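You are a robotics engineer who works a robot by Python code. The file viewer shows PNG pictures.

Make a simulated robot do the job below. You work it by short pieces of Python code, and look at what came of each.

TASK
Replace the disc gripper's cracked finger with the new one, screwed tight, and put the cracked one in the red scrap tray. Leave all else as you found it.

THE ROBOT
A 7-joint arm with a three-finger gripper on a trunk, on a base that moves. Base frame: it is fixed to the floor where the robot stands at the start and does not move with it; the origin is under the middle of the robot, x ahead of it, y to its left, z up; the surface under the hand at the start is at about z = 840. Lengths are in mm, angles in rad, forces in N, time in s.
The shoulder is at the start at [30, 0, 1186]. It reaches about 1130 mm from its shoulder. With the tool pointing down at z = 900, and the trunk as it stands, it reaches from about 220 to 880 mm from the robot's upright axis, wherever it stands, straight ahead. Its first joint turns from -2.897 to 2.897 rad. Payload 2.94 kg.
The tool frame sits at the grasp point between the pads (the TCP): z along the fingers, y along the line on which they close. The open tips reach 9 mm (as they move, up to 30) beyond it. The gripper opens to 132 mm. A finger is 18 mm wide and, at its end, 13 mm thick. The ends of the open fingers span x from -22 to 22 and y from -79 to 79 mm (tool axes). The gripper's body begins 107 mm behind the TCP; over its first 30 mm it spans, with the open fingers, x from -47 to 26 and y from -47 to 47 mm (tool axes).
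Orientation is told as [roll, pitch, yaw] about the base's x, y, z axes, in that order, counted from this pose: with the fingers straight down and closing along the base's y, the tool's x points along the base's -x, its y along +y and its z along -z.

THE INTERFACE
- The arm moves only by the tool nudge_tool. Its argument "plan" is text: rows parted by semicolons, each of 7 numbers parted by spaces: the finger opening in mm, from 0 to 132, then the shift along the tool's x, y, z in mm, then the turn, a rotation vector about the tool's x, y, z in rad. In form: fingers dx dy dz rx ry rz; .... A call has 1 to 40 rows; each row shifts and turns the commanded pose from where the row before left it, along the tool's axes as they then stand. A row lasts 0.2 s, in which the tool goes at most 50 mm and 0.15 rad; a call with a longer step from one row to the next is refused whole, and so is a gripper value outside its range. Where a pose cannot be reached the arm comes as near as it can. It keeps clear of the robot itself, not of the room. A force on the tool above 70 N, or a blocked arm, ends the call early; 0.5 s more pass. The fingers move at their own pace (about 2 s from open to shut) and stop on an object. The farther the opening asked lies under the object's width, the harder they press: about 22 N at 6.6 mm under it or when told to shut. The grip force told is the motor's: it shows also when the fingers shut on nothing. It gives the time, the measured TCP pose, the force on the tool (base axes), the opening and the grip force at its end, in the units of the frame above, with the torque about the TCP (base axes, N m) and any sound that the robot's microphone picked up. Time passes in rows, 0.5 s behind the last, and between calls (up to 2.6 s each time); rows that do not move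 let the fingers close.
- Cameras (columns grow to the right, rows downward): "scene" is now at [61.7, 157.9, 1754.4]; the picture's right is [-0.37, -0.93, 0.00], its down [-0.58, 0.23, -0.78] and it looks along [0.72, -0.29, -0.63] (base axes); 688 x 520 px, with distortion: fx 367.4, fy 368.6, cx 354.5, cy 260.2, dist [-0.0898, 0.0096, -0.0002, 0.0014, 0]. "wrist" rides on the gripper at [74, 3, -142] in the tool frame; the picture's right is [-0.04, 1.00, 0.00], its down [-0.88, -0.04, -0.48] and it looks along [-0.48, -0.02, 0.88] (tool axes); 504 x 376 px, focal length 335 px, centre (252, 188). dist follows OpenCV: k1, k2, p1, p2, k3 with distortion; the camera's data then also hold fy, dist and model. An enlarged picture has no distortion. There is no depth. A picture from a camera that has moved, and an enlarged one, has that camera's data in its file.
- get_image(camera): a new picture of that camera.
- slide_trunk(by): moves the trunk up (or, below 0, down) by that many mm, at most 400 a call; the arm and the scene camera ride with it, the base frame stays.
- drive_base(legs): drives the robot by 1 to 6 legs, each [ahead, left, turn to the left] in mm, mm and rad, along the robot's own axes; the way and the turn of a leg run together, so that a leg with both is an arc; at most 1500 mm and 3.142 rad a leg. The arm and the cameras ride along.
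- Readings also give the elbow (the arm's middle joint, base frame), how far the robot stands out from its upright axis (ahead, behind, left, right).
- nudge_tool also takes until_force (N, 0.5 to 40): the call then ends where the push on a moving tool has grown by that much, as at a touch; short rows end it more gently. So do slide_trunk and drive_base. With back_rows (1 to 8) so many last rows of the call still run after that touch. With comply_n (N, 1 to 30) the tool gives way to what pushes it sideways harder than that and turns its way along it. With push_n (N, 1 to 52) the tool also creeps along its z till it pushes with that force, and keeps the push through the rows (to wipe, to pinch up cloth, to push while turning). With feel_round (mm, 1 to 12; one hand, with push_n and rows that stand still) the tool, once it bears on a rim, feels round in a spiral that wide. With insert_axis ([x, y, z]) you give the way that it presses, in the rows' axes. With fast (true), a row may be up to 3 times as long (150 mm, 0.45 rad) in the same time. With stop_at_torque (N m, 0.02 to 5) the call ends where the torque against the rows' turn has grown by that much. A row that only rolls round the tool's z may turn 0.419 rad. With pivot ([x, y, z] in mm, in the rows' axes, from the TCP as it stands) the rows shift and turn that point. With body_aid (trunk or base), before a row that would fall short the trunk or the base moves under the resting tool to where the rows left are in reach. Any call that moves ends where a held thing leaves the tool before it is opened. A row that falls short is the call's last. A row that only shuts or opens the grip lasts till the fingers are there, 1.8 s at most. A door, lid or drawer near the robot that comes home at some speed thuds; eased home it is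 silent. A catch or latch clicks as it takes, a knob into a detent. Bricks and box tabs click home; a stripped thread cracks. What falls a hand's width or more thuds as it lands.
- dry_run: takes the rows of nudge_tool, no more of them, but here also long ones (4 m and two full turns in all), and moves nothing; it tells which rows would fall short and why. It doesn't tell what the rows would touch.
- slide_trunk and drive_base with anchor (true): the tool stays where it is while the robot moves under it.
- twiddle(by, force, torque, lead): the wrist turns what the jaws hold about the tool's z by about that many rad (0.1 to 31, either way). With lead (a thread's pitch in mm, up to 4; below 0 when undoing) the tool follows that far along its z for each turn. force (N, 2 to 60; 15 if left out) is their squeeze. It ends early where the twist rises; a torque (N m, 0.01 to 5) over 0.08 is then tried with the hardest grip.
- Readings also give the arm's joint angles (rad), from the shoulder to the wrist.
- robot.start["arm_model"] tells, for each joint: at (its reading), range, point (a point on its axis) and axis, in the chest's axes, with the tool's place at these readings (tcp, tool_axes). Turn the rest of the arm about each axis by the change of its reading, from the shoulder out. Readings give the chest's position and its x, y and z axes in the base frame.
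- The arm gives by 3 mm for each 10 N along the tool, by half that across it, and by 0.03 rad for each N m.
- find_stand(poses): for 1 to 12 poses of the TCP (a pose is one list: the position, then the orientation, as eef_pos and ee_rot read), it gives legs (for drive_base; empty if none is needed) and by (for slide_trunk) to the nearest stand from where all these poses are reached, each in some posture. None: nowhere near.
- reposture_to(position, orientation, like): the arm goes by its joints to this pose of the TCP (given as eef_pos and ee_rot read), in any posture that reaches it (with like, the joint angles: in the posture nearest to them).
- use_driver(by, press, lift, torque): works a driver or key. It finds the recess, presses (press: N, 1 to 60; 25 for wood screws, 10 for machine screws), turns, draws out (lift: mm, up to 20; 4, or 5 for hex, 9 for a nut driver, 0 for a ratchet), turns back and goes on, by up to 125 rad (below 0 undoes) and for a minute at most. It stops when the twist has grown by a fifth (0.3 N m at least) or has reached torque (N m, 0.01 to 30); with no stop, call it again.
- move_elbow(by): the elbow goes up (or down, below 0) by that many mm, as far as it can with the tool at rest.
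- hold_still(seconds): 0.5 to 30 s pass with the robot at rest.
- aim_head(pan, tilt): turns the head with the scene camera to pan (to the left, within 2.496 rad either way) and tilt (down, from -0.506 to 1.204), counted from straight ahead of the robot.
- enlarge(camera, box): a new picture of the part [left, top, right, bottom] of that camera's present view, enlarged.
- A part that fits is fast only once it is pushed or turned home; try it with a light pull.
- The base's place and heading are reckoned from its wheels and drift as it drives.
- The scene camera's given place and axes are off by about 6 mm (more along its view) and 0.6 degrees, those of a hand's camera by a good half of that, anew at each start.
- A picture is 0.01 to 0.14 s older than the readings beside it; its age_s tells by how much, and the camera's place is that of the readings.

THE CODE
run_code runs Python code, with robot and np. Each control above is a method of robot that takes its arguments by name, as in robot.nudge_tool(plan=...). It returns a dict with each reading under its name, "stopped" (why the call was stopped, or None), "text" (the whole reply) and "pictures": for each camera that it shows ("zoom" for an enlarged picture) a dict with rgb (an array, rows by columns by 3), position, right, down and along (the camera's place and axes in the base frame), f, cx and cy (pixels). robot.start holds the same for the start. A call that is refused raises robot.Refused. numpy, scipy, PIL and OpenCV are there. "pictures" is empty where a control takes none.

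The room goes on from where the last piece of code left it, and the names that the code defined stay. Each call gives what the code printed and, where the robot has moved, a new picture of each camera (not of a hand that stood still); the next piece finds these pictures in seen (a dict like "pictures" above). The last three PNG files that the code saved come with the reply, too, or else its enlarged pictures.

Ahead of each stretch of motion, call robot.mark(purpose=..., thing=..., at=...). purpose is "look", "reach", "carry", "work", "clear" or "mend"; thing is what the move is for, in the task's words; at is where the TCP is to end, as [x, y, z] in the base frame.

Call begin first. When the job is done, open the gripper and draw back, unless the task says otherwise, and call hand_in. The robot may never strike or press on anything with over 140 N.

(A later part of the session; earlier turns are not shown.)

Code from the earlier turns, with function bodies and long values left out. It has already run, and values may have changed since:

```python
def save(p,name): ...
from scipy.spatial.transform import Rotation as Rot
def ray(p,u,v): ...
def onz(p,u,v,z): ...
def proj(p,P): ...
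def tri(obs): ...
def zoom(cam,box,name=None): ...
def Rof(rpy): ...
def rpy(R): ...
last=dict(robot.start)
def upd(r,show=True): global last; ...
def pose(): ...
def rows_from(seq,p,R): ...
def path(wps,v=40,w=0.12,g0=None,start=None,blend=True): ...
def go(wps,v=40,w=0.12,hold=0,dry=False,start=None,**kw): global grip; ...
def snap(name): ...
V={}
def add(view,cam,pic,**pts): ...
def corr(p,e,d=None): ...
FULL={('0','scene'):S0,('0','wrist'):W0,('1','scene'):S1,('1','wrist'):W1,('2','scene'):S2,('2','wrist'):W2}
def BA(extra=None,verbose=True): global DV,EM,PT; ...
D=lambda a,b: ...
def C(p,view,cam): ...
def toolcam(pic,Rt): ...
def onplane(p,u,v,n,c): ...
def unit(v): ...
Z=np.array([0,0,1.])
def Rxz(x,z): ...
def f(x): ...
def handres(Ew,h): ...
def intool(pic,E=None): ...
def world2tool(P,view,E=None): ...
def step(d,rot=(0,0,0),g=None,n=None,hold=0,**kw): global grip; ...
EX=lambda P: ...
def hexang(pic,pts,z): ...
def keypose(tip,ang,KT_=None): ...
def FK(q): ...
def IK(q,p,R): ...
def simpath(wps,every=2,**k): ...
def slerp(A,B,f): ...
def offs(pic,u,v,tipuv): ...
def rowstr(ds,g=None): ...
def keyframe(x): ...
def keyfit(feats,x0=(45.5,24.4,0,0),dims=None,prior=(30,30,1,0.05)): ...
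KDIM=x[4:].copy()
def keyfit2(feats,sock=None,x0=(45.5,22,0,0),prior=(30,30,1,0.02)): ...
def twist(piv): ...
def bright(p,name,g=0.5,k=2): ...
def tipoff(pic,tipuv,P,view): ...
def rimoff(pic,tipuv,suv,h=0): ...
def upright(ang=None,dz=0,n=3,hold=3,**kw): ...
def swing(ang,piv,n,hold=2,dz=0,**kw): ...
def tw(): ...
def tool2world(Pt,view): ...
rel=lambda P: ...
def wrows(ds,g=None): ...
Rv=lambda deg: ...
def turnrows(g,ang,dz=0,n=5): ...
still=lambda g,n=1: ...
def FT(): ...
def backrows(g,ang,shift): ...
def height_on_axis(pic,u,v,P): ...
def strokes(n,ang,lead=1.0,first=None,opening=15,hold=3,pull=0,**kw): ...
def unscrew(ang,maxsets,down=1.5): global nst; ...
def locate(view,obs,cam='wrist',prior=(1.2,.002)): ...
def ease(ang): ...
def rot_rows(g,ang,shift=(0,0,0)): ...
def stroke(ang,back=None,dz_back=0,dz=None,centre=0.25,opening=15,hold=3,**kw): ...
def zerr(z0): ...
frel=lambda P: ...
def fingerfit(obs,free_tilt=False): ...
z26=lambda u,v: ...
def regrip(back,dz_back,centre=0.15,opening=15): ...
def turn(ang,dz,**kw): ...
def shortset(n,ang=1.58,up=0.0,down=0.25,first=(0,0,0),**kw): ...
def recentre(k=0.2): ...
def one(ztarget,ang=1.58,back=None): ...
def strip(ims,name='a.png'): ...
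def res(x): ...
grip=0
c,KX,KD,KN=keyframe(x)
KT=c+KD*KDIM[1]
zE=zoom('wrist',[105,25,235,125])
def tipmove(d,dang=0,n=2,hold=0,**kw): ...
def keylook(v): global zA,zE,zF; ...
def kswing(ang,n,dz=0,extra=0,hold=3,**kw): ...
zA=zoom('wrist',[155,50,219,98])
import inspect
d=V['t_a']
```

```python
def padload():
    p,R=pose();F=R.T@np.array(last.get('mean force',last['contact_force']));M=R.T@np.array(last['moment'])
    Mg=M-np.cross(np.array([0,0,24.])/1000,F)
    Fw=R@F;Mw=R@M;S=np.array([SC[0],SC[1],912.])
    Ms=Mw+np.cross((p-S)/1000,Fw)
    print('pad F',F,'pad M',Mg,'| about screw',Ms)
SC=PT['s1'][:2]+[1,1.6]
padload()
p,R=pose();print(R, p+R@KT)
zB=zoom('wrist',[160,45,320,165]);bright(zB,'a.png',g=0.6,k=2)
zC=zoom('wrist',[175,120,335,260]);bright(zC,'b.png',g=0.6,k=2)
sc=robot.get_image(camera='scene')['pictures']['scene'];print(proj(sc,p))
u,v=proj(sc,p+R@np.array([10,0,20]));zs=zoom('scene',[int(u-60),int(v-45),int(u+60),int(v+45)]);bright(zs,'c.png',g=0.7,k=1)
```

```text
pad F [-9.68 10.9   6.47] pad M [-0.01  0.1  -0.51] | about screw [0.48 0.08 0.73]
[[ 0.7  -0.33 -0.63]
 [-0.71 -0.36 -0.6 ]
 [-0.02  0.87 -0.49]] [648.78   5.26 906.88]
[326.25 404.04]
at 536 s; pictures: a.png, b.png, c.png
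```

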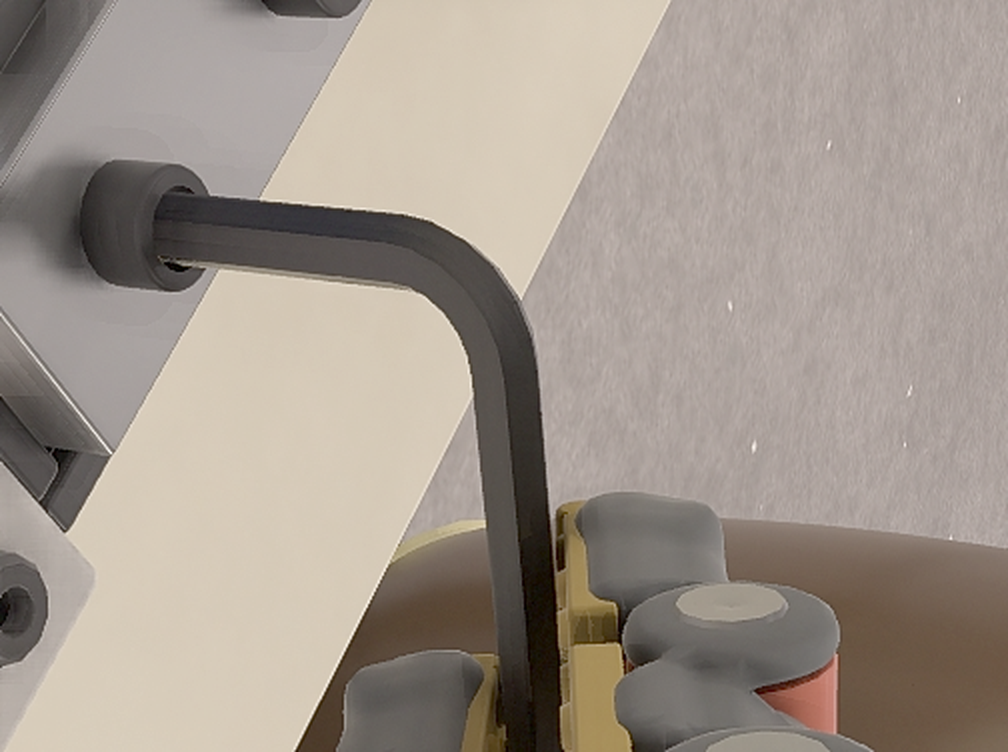

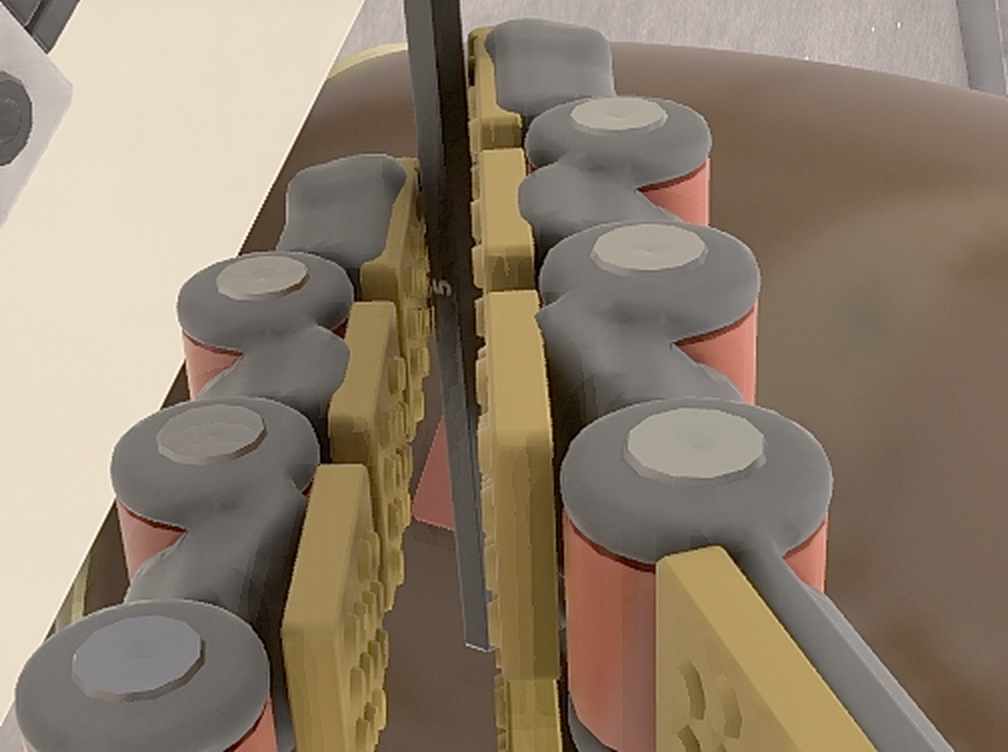

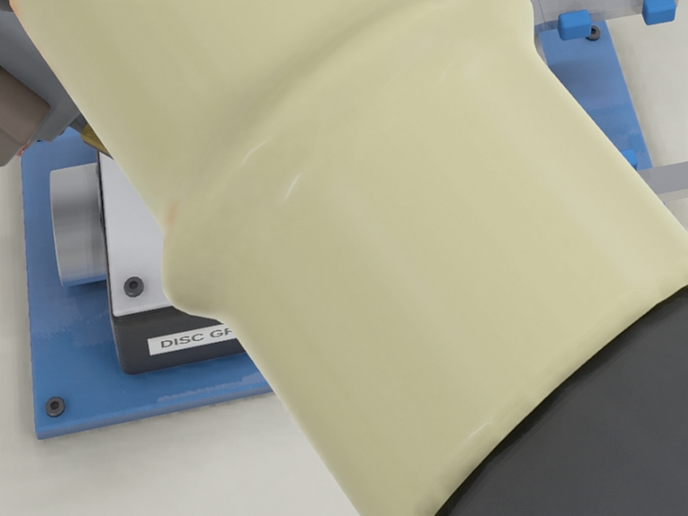

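```python
w=FULL[('t_a','wrist')]
locate('t_a',[('s2',zE,836/2,94/2),('s1',zE,646/2,424/2),('c2',w,319/2,283.5/2),('c1',w,149/2,581/2)],prior=(3,.003))
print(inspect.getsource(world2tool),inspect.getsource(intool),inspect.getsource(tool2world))
sock=world2tool(PT['s1'],'t_a');print('sock in tool',sock, np.array([KX,KN,KD])@(sock-KT))
p,R=pose();print('by readings',p+R@sock)
x=keyfit2([('label',zC,443/2,288/2),('long',zC,478/2,649/2),('axis',zA,700/2,505/2),('axis',zA,980/2,540/2)],sock=sock,prior=(30,30,1,1))
```

```text
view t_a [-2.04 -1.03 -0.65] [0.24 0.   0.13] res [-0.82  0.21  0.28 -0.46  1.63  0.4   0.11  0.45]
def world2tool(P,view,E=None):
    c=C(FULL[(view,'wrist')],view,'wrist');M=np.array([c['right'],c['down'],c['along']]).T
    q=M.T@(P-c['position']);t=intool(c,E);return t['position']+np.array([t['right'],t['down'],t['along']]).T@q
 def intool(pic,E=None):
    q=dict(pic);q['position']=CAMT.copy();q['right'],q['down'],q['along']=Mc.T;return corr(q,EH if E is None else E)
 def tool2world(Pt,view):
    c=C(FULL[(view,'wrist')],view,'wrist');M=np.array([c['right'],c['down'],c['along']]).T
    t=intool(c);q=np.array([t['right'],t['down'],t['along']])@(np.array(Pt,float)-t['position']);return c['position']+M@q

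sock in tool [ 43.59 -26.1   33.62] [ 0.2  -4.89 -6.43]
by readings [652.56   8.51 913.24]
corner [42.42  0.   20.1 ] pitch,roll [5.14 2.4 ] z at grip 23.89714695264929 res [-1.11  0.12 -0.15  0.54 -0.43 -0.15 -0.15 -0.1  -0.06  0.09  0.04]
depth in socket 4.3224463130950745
at 536 s; pictures: none, as the robot has not moved
```

```python
xk=x.copy()
def keyworld(x,view):
    c,X,Dn,N=keyframe(x);a=tool2world(c,view);b=tool2world(c-X*50,view);t=tool2world(c+Dn*KDIM[1],view)
    d=b-a;print('key azimuth %.2f'%(np.degrees(np.arctan2(d[1],d[0]))%360),'short arm dir',unit(t-a),'tip',t)
keyworld(xk,'t_a')
SC=(p+R@sock)[:2];padload()
robot.mark(purpose='work',thing='inner screw of the new finger',at=[637,52,953])
def kswing2(ang,piv,n=3,d=(0,0,0),hold=3,**kw):
    p,R=pose();up=R.T@Z;D=d[0]*KX+d[1]*KN+d[2]*KD
    rows=['0 %.3f %.3f %.3f %.5f %.5f %.5f'%(*(D/n),*(up*ang/n)) for i in range(n)]
    r=upd(robot.nudge_tool(plan=';'.join(rows+still(0,hold)),pivot=list(map(float,piv)),**kw));padload();return r
kswing2(-0.06,sock,n=3)
keylook('t_b');zC=zoom('wrist',[175,120,335,260]);bright(zC,'c.png',g=0.6,k=2)
```

```text
key azimuth 139.33 short arm dir [ 0.03  0.01 -1.  ] tip [654.14   9.56 910.29]
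pad F [-9.68 10.9   6.47] pad M [-0.01  0.1  -0.51] | about screw [0.49 0.07 0.77]
t 537.3 pos [637.1, 52.3, 953.2] rot [1.065, -0.025, 2.282] F [-16.7, -0.9, 8.8] M [0.17, 0.65, 0.12] w 6.0 gf 21.5 stop None
pad F [-11.01  13.46   6.69] pad M [-0.06  0.09 -0.54] | about screw [0.55 0.11 0.84]
t_b cam in tool [  74.65    2.49 -144.29]
at 537 s; pictures: scene, wrist, a.png, b.png, c.png
```

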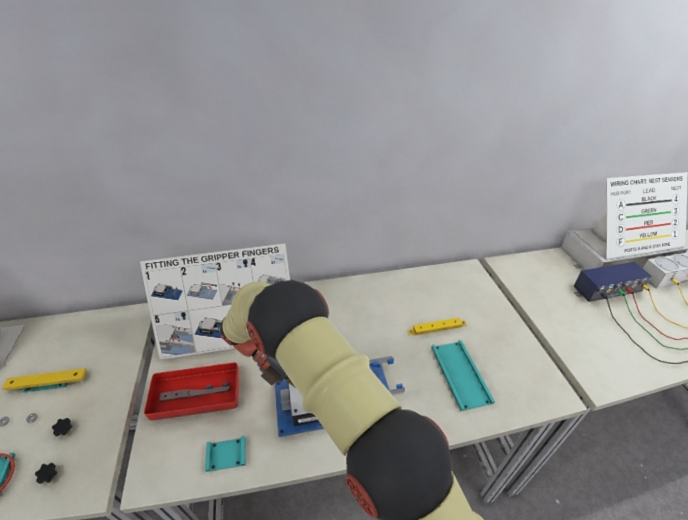

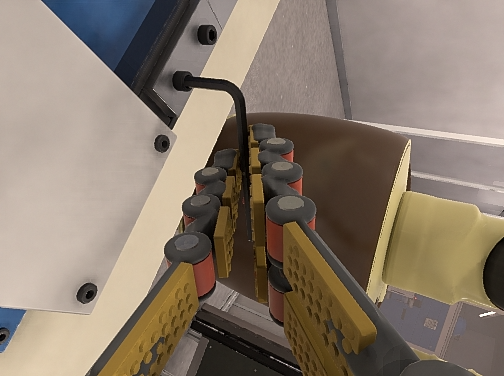

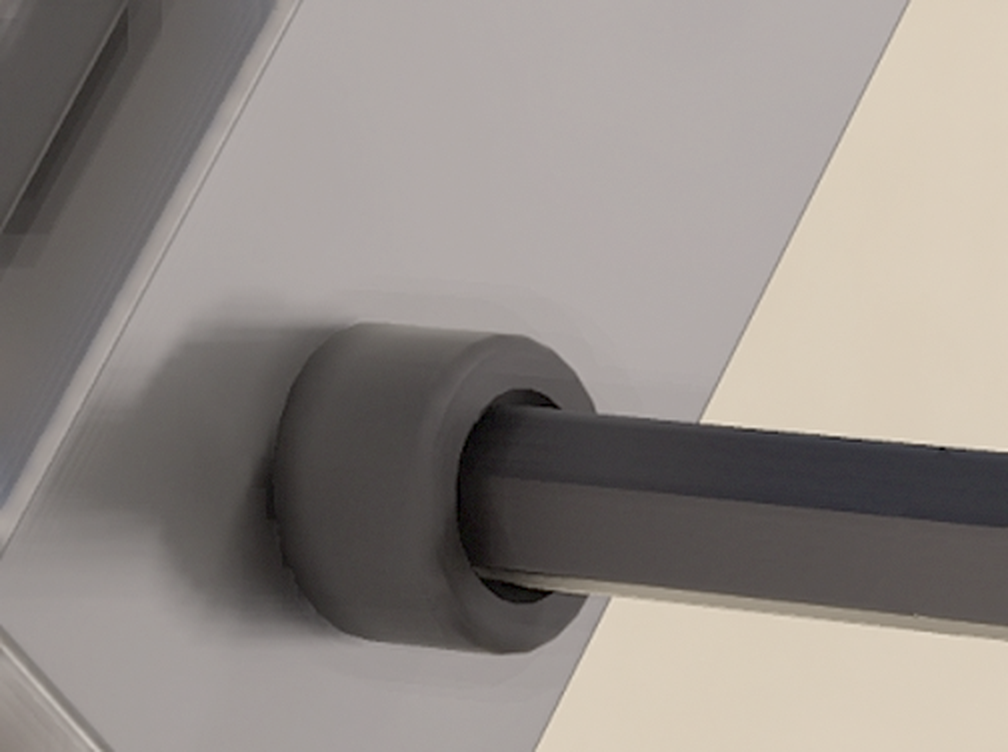

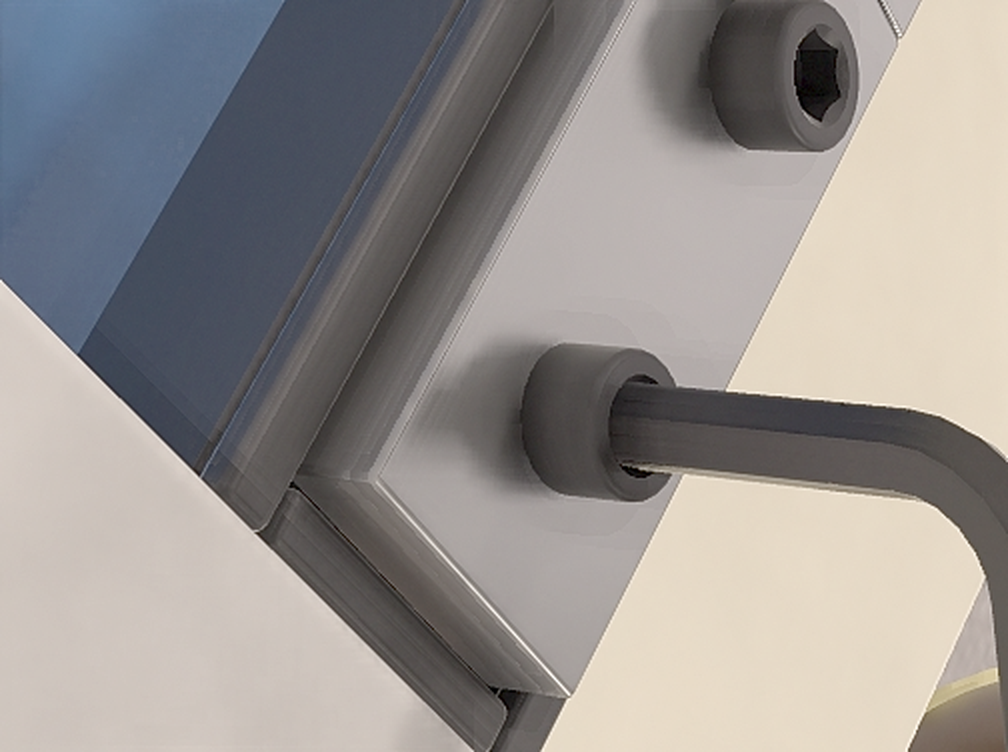

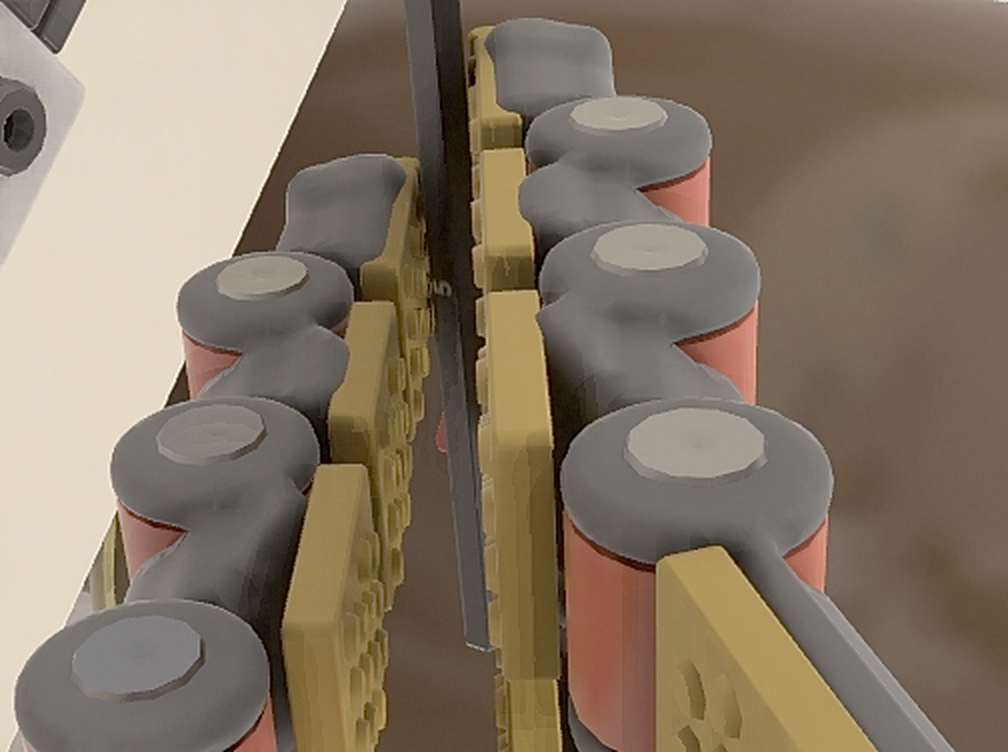

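```python
import os,glob
print(sorted(glob.glob('*.png')));print(list(V.keys()))
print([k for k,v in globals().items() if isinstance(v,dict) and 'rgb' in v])
zs=zoom('scene',[135,240,295,360]);bright(zs,'c.png',g=1,k=2)
```

```text
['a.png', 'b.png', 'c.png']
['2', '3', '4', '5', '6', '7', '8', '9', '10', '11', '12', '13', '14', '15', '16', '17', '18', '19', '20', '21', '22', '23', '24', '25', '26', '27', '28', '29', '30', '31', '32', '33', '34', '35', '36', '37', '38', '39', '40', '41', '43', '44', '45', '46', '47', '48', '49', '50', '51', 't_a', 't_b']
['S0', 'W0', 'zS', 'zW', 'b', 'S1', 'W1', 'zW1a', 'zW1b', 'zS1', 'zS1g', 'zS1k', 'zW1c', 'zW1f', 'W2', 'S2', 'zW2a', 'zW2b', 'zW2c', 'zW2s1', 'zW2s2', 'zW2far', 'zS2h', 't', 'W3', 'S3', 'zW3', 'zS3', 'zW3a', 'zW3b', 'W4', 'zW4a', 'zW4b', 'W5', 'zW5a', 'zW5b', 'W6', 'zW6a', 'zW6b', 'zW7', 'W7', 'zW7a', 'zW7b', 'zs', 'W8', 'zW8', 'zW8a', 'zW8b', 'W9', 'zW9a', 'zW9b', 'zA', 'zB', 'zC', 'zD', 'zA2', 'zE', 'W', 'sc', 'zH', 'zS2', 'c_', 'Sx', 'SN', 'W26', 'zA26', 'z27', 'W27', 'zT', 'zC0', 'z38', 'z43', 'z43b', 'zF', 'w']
at 537 s; pictures: c.png
```

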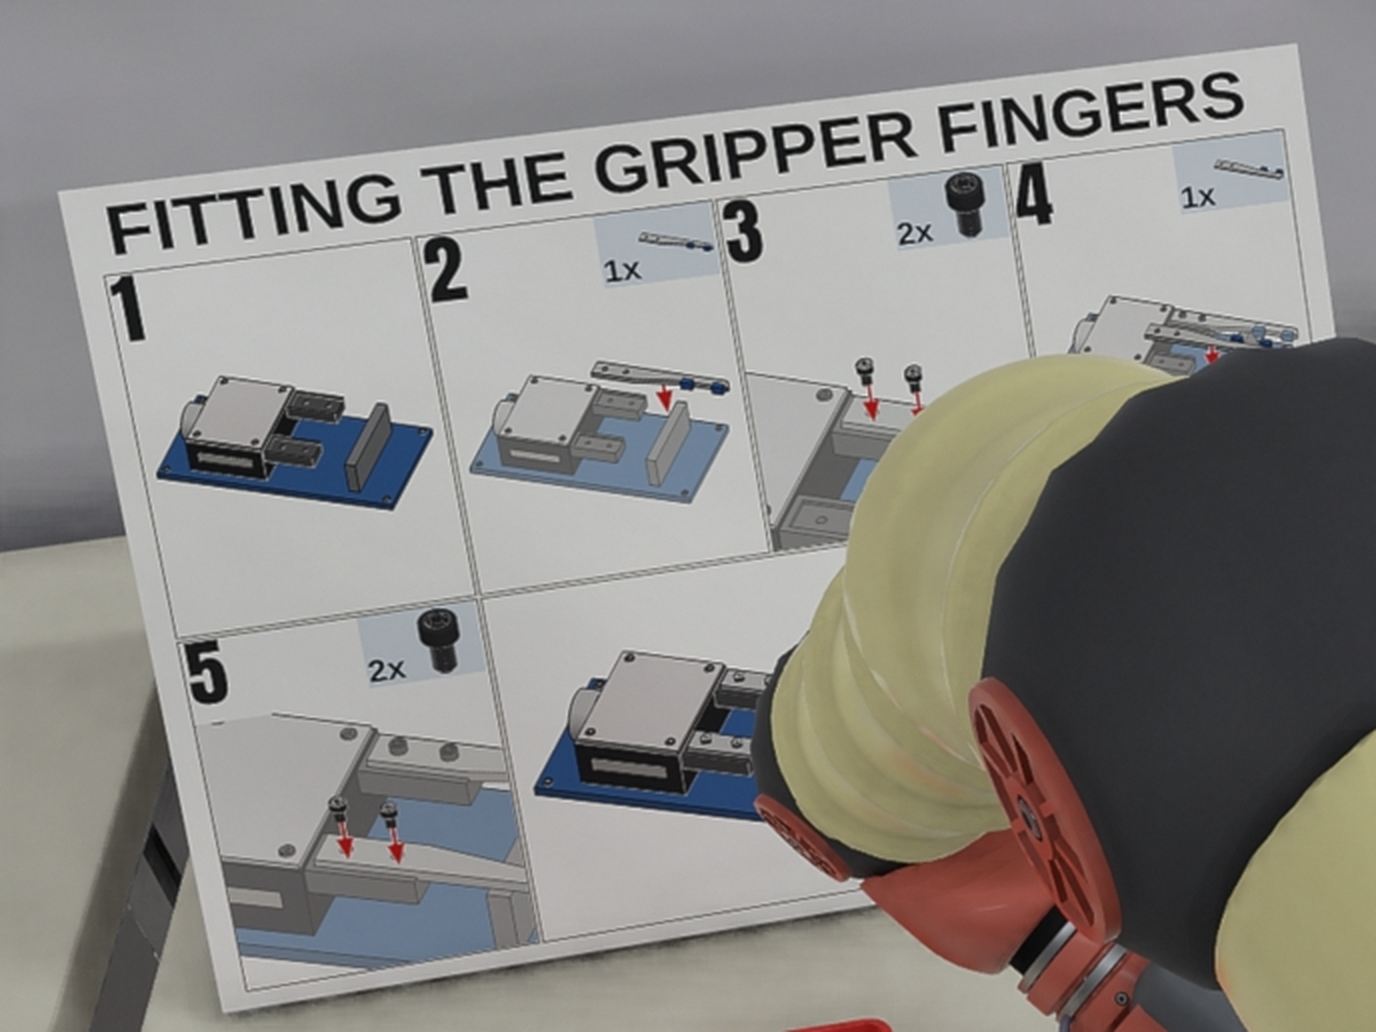

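```python
robot.mark(purpose='work',thing='inner screw of the new finger',at=[646,56,953])
kswing2(-0.2,sock,n=6,until_force=9)
keylook('t_c');zC=zoom('wrist',[175,120,335,260]);bright(zC,'c.png',g=0.6,k=2)
print(last['joint angles'],last.get('sound'),last['text'][-300:])
```

```text
t 539.3 pos [645.8, 52.8, 953.2] rot [1.058, -0.029, 2.088] F [-16.6, -0.9, 10.7] M [0.23, 0.58, 0.25] w 6.0 gf 21.1 stop None
pad F [-7.26 15.52  8.23] pad M [-0.03  0.14 -0.54] | about screw [ 0.71 -0.03  0.98]
t_c cam in tool [  73.24    2.49 -144.07]
[-0.234, 0.869, 0.38, 1.143, -0.237, 1.784, -1.789] None : [4.712, -1.222]
trunk travel left (down, up): [-250.0, 290.0]
robot x, y, heading: [131.1, -2.0, 0.003]
stands out: [786.0, 285.0, 277.0, 270.0]
chest position: [133.6, 2.9, 1185.5]
chest axes: [[1.0, -0.0007, -0.0026], [0.0007, 1.0, -0.0018], [0.0026, 0.0018, 1.0]]
head pan, tilt: [-0.382, 0.675]
at 539 s; pictures: scene, wrist, a.png, b.png, c.png
```

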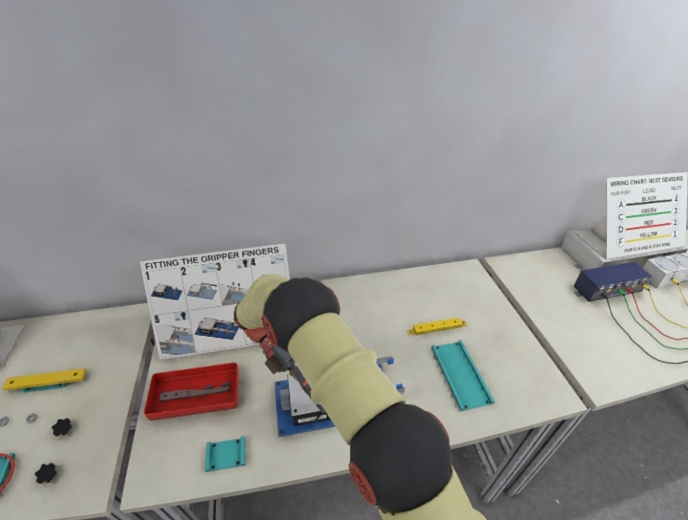

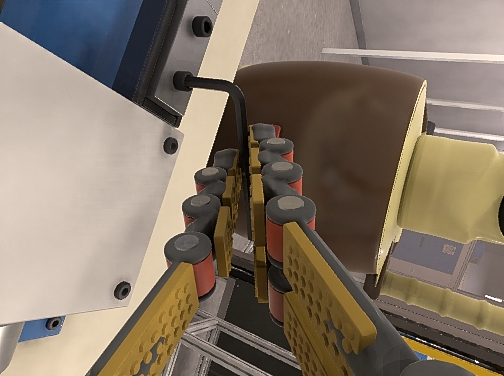

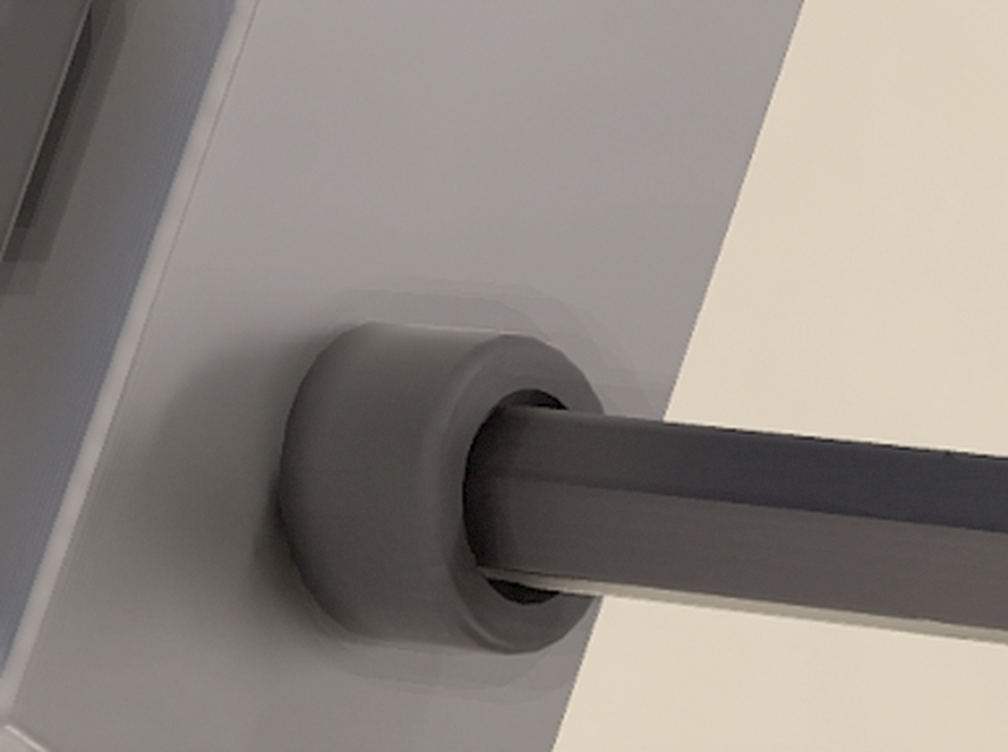

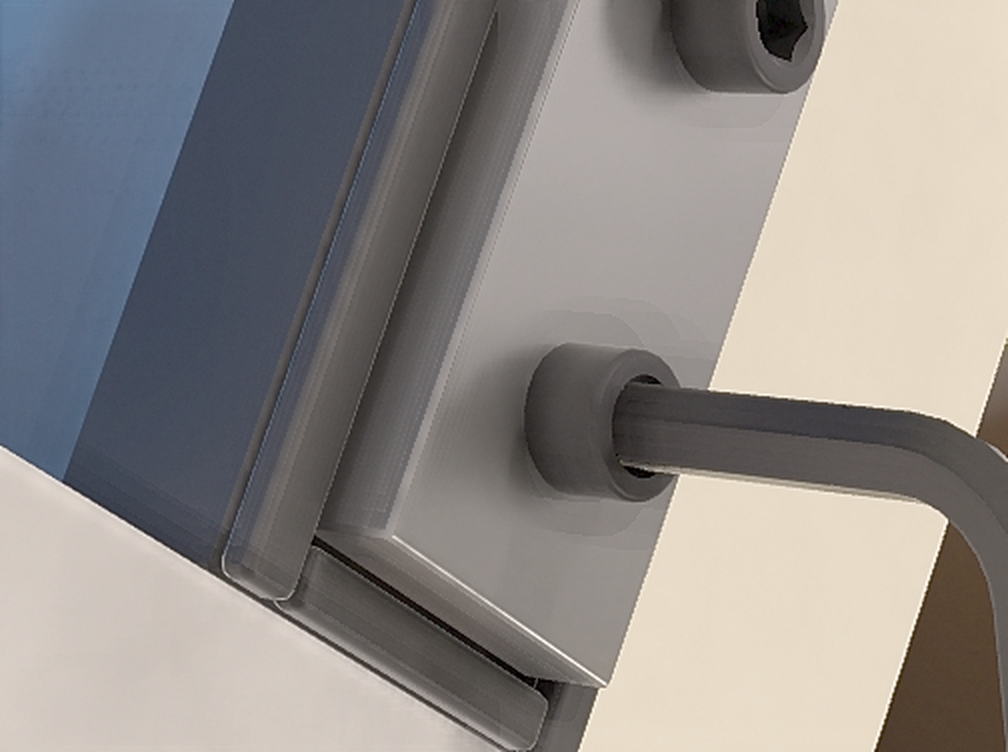

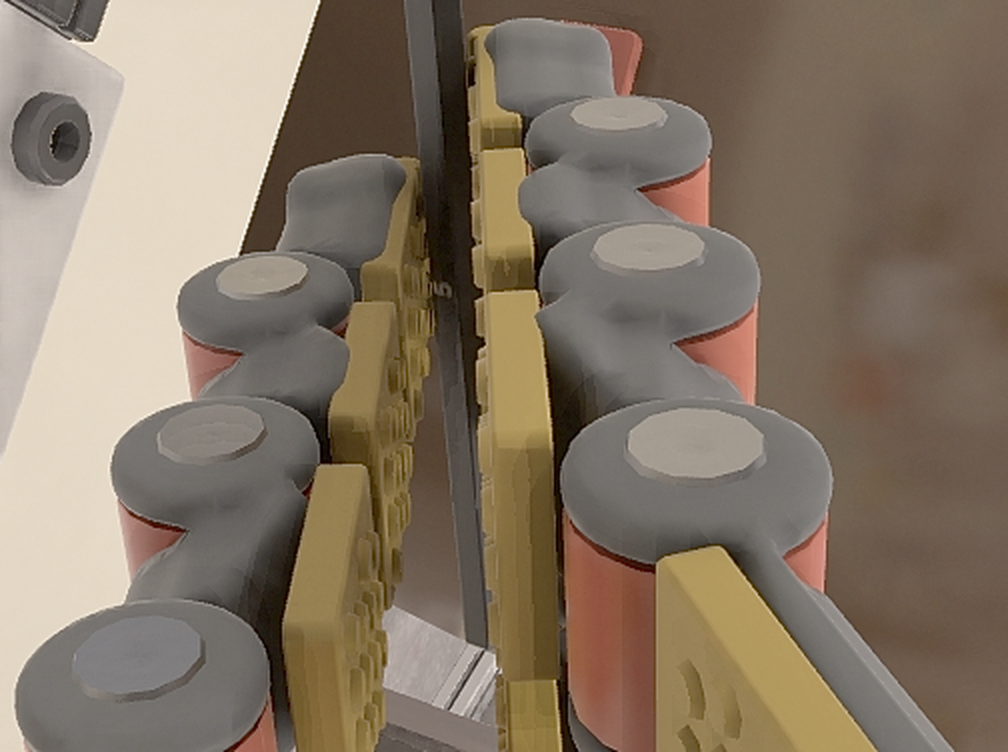

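```python
for k,d in V.items():
    p_,R_=d['pose'];print(k,p_,'az %.1f'%(np.degrees(np.arctan2(-R_[1,0],-R_[0,0]))%360),'toolz',R_[:,2],d['w'])
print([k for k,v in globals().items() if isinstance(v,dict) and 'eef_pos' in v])
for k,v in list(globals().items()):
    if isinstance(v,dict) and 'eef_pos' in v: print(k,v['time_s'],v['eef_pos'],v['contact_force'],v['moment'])
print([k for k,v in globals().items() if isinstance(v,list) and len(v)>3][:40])
```

```text
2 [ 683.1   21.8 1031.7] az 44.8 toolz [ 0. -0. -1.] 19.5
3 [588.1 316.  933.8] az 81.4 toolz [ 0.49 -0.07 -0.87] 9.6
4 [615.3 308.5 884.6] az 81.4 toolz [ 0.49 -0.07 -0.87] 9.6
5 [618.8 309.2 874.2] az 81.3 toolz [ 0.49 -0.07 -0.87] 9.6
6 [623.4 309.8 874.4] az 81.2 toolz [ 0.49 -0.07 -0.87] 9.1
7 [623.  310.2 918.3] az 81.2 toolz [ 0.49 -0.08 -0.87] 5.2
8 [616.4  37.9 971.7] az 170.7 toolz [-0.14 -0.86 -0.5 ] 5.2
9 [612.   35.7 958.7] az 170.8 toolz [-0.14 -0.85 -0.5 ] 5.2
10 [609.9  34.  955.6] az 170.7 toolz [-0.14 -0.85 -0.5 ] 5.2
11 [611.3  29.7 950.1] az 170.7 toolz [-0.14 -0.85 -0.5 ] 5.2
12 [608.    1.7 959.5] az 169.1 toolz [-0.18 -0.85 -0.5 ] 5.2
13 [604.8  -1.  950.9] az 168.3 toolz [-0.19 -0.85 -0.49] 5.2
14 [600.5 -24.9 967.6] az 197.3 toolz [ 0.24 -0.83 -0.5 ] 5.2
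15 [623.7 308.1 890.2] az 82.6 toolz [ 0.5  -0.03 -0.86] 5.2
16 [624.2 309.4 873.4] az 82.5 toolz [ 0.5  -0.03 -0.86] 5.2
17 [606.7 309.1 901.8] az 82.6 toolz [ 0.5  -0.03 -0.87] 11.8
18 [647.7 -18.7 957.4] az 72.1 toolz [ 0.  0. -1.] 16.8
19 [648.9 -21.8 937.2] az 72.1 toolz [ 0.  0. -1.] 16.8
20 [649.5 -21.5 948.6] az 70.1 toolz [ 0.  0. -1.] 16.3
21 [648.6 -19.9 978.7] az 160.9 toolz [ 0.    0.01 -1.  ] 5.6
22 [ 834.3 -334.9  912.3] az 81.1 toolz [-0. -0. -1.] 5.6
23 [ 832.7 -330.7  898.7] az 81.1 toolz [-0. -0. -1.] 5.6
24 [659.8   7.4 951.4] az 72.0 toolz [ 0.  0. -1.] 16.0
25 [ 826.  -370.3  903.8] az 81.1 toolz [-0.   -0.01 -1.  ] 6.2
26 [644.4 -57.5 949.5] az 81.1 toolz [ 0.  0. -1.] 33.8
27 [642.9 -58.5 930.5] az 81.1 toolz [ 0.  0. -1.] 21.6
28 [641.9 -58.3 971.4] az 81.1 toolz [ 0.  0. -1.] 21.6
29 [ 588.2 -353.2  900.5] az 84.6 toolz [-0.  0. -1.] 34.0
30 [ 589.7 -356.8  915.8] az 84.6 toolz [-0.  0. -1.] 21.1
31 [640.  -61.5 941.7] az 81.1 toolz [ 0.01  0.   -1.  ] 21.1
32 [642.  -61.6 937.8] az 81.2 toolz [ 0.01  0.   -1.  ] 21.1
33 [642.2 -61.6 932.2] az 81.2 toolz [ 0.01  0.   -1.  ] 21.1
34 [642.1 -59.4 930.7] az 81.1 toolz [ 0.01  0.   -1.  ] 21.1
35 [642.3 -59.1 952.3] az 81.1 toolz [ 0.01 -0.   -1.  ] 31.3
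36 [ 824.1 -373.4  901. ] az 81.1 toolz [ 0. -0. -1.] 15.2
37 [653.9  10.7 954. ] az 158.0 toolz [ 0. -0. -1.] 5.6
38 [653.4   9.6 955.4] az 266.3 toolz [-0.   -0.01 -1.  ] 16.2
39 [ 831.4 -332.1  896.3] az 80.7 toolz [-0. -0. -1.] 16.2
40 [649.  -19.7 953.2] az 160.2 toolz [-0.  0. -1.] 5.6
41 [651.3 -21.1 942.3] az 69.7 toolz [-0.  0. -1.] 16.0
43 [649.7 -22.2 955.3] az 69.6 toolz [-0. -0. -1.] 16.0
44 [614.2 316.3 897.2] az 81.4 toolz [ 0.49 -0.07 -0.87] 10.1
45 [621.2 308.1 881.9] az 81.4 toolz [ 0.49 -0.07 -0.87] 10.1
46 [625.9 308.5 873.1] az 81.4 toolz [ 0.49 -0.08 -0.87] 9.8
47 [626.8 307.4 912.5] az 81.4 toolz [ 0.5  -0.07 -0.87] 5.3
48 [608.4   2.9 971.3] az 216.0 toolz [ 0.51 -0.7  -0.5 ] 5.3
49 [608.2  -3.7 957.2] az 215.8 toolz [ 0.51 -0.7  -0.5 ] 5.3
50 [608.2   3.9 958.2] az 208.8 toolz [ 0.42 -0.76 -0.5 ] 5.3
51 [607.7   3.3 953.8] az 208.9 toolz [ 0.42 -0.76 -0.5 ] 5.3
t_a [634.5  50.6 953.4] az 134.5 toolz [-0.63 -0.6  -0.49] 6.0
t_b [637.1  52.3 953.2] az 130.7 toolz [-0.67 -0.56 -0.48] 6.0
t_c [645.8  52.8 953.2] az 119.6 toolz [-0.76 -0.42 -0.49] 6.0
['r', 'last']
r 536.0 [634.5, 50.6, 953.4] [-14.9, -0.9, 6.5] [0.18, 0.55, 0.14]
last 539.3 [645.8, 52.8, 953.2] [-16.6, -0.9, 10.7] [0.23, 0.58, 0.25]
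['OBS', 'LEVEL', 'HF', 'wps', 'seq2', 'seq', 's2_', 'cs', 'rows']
at 539 s; pictures: none, as the robot has not moved
```

```python
print(last['text'][:400])
w=FULL[('t_c','wrist')]
locate('t_c',[('s2',zE,782/2,20/2),('s1',zE,648/2,425/2),('c2',zC,64/2,140/2),('c1',w,124,290.5)],prior=(3,.003))
sock=world2tool(PT['s1'],'t_c');print('sock',sock)
xk=keyfit2([('label',zC,443/2,290/2),('long',zC,478/2,647/2),('axis',zA,700/2,510/2),('axis',zA,980/2,546/2)],sock=sock,prior=(30,30,1,1))
keyworld(xk,'t_c')
p,R=pose();c,KX,KD,KN=keyframe(xk);KT=c+KD*KDIM[1]
tipw=p+R@KT;xw=-R@KX;az=np.degrees(np.arctan2(xw[1],xw[0]));print(tipw,az,R@KD)
def cmdpose():
    p,R=pose();F=R.T@np.array(last.get('mean force',last['contact_force']));M=R.T@np.array(last['moment'])
    return p-R@(F*[.15,.15,.3]),R@Rot.from_rotvec(-0.03*M).as_matrix()
pc,Rc=cmdpose();print('cmd tip',pc+Rc@KT)
xu=xk.copy();xu[3]=np.radians(1.0)
c,KX,KD,KN=keyframe(xu);KT=c+KD*KDIM[1]
q,Q=keypose(tipw,az+2.5);print(q,p,pc,np.degrees(Rot.from_matrix(Rc.T@Q).as_rotvec()))
```

```text
time_s: 539.3
eef_pos: [645.8, 52.8, 953.2]
ee_rot: [1.058, -0.029, 2.088]
contact_force: [-16.6, -0.9, 10.7]
mean force: [-16.31, -1.24, 9.69]
moment: [0.23, 0.58, 0.25]
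grip_width: 6.0
grasp_force: 21.1
joint angles: [-0.234, 0.869, 0.38, 1.143, -0.237, 1.784, -1.789]
elbow: [548.3, 91.9, 1362.5]
joints allow a turn about the tool's z of: [4.712, -1.222]
trunk travel left (down, up): [-250.0, 29
view t_c [-0.85  0.19  0.32] [-0.33 -0.04  0.06] res [ 0.41 -1.58  1.26  2.36 -2.75 -0.59  1.18 -1.33]
sock [ 43.06 -26.18  34.87]
corner [41.95  0.   20.7 ] pitch,roll [5.29 1.18] z at grip 24.56676091307563 res [-1.09 -0.43  0.1   0.42  0.04 -0.67 -0.34 -0.12 -0.04  0.09  0.02]
depth in socket 3.953193950402138
key azimuth 124.51 short arm dir [ 0.01 -0.02 -1.  ] tip [654.06   9.28 910.66]
[651.31   7.43 908.1 ] 124.2416960529411 [ 0.02 -0.01 -1.  ]
cmd tip [655.14   7.78 907.67]
[644.62  52.18 953.71] [645.8  52.8 953.2] [649.19  53.5  952.35] [-1.24  1.67 -2.93]
at 539 s; pictures: none, as the robot has not moved
```

```python
robot.mark(purpose='clear',thing='hex key out of the inner screw',at=list(map(float,q)))
def movefrom(pc,Rc,q,Q,n=3,hold=3,**kw):
    seq=[(grip,pc+(q-pc)*f,slerp(Rc,Q,f)) for f in np.linspace(0,1,n+1)[1:]];seq+=[seq[-1]]*hold
    return upd(robot.nudge_tool(plan=rows_from(seq,pc,Rc),**kw))
movefrom(pc,Rc,q,Q);padload()
keylook('t_d');zC=zoom('wrist',[175,120,335,260]);bright(zC,'c.png',g=0.6,k=2)
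```

```text
t 540.6 pos [645.4, 52.8, 953.5] rot [1.066, -0.047, 2.126] F [-5.5, 1.7, 0.6] M [0.02, 0.17, -0.15] w 5.2 gf 21.1 stop None
pad F [-5.07  3.16  3.53] pad M [-0.05 -0.07 -0.02] | about screw [ 0.   -0.09  0.13]
t_d cam in tool [  73.18    2.6  -143.8 ]
at 541 s; pictures: scene, wrist, a.png, b.png, c.png
```

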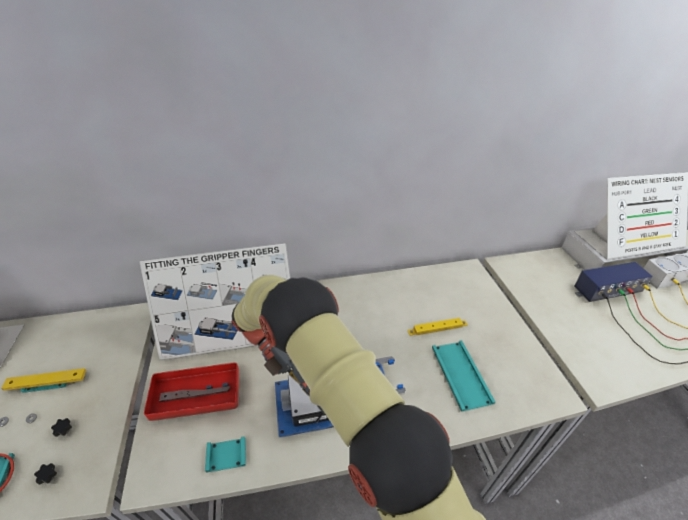

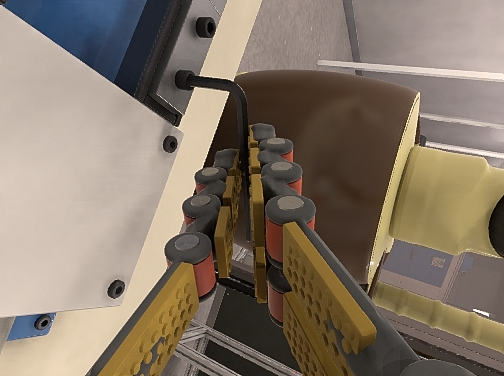

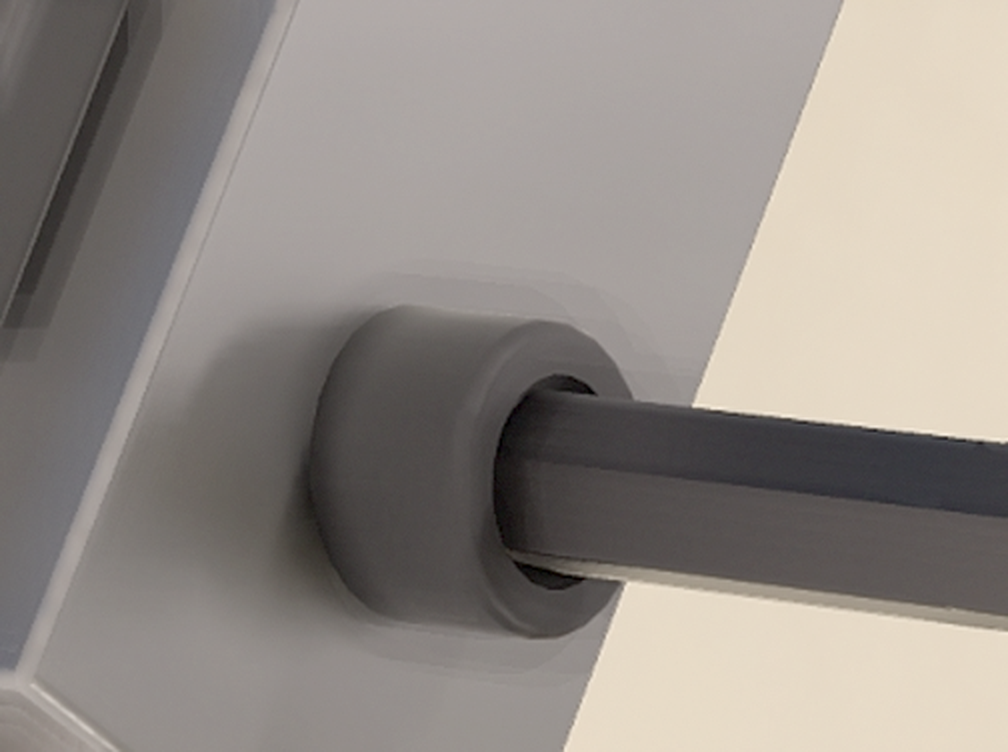

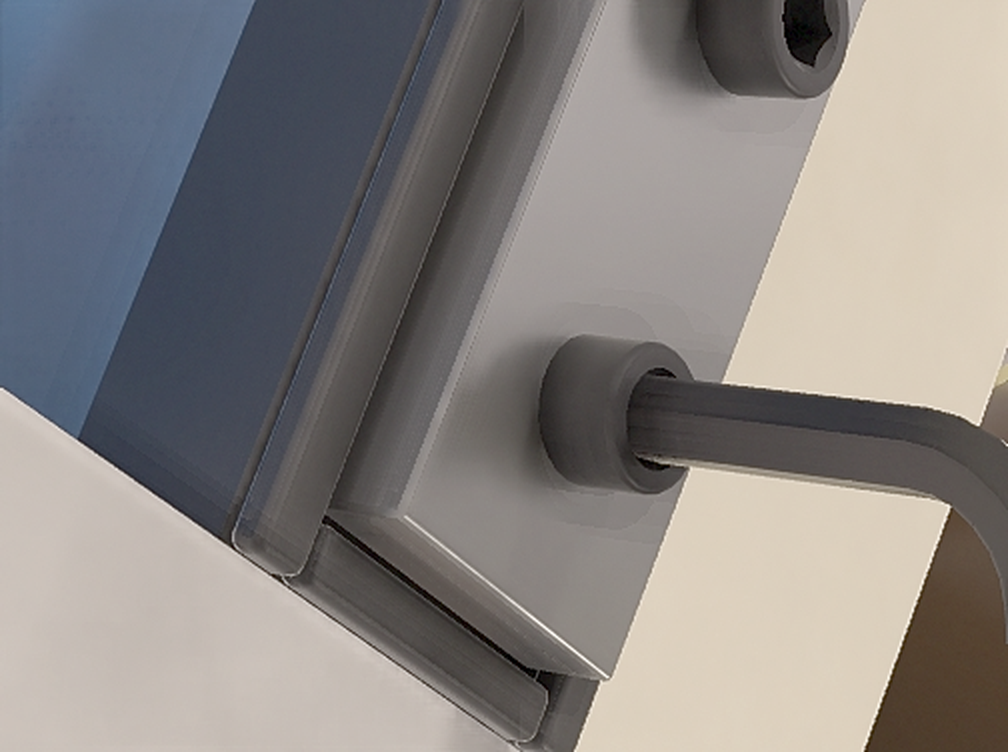

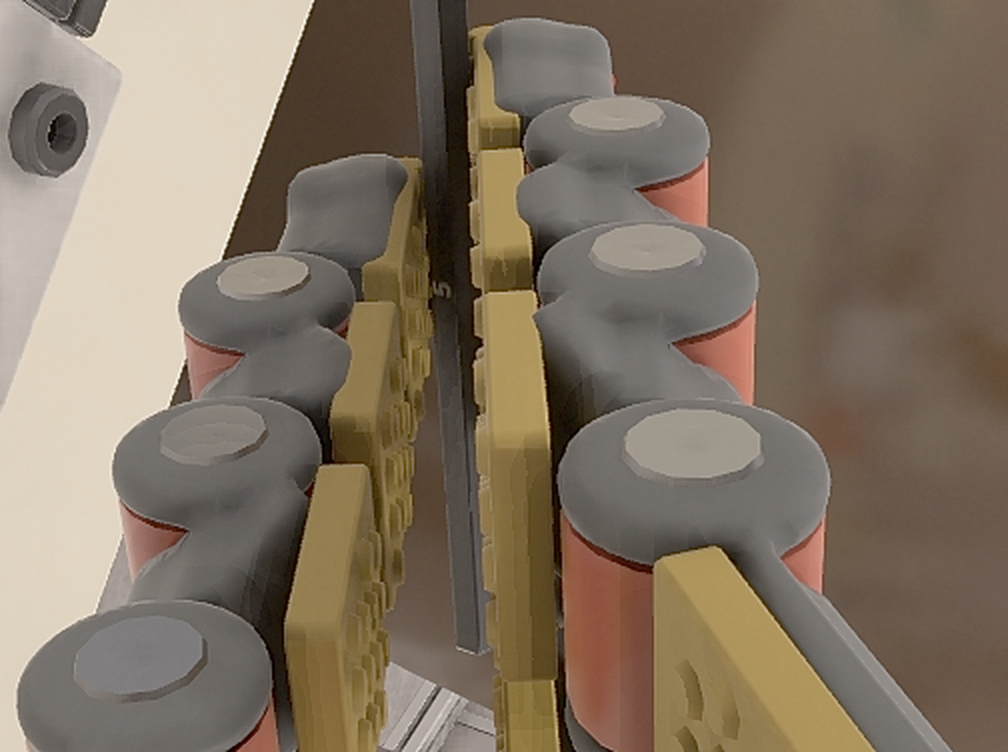

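```python
p,R=pose();up=R.T@Z
robot.mark(purpose='clear',thing='hex key out of the inner screw',at=list(map(float,p+Z*13)))
D=[-0.9*KX+1.1*KN+up*0.5,up*1.5,up*2.5,up*4,up*4.5]
rows=['0 %.3f %.3f %.3f 0 0 0'%tuple(d) for d in D]
upd(robot.nudge_tool(plan=';'.join(rows),until_force=9));padload()
keylook('t_e');zB=zoom('wrist',[160,45,320,165]);bright(zB,'b.png',g=0.6,k=2);zC=zoom('wrist',[175,120,335,260]);bright(zC,'c.png',g=0.6,k=2)
```

```text
t 542.0 pos [645.7, 52.5, 955.7] rot [1.052, -0.047, 2.132] F [1.0, 1.0, -3.8] M [0.14, 0.0, 0.09] w 5.2 gf 21.1 stop stopped in row 5: the force on the tool changed by as much as was asked; the commanded pose now lies on the row's line, as far along as the tool got
pad F [-0.14 -3.99  0.69] pad M [-0.03  0.03 -0.15] | about screw [-0.07  0.02  0.04]
t_e cam in tool [  73.2     1.58 -143.68]
at 542 s; pictures: scene, wrist, a.png, b.png, c.png
```

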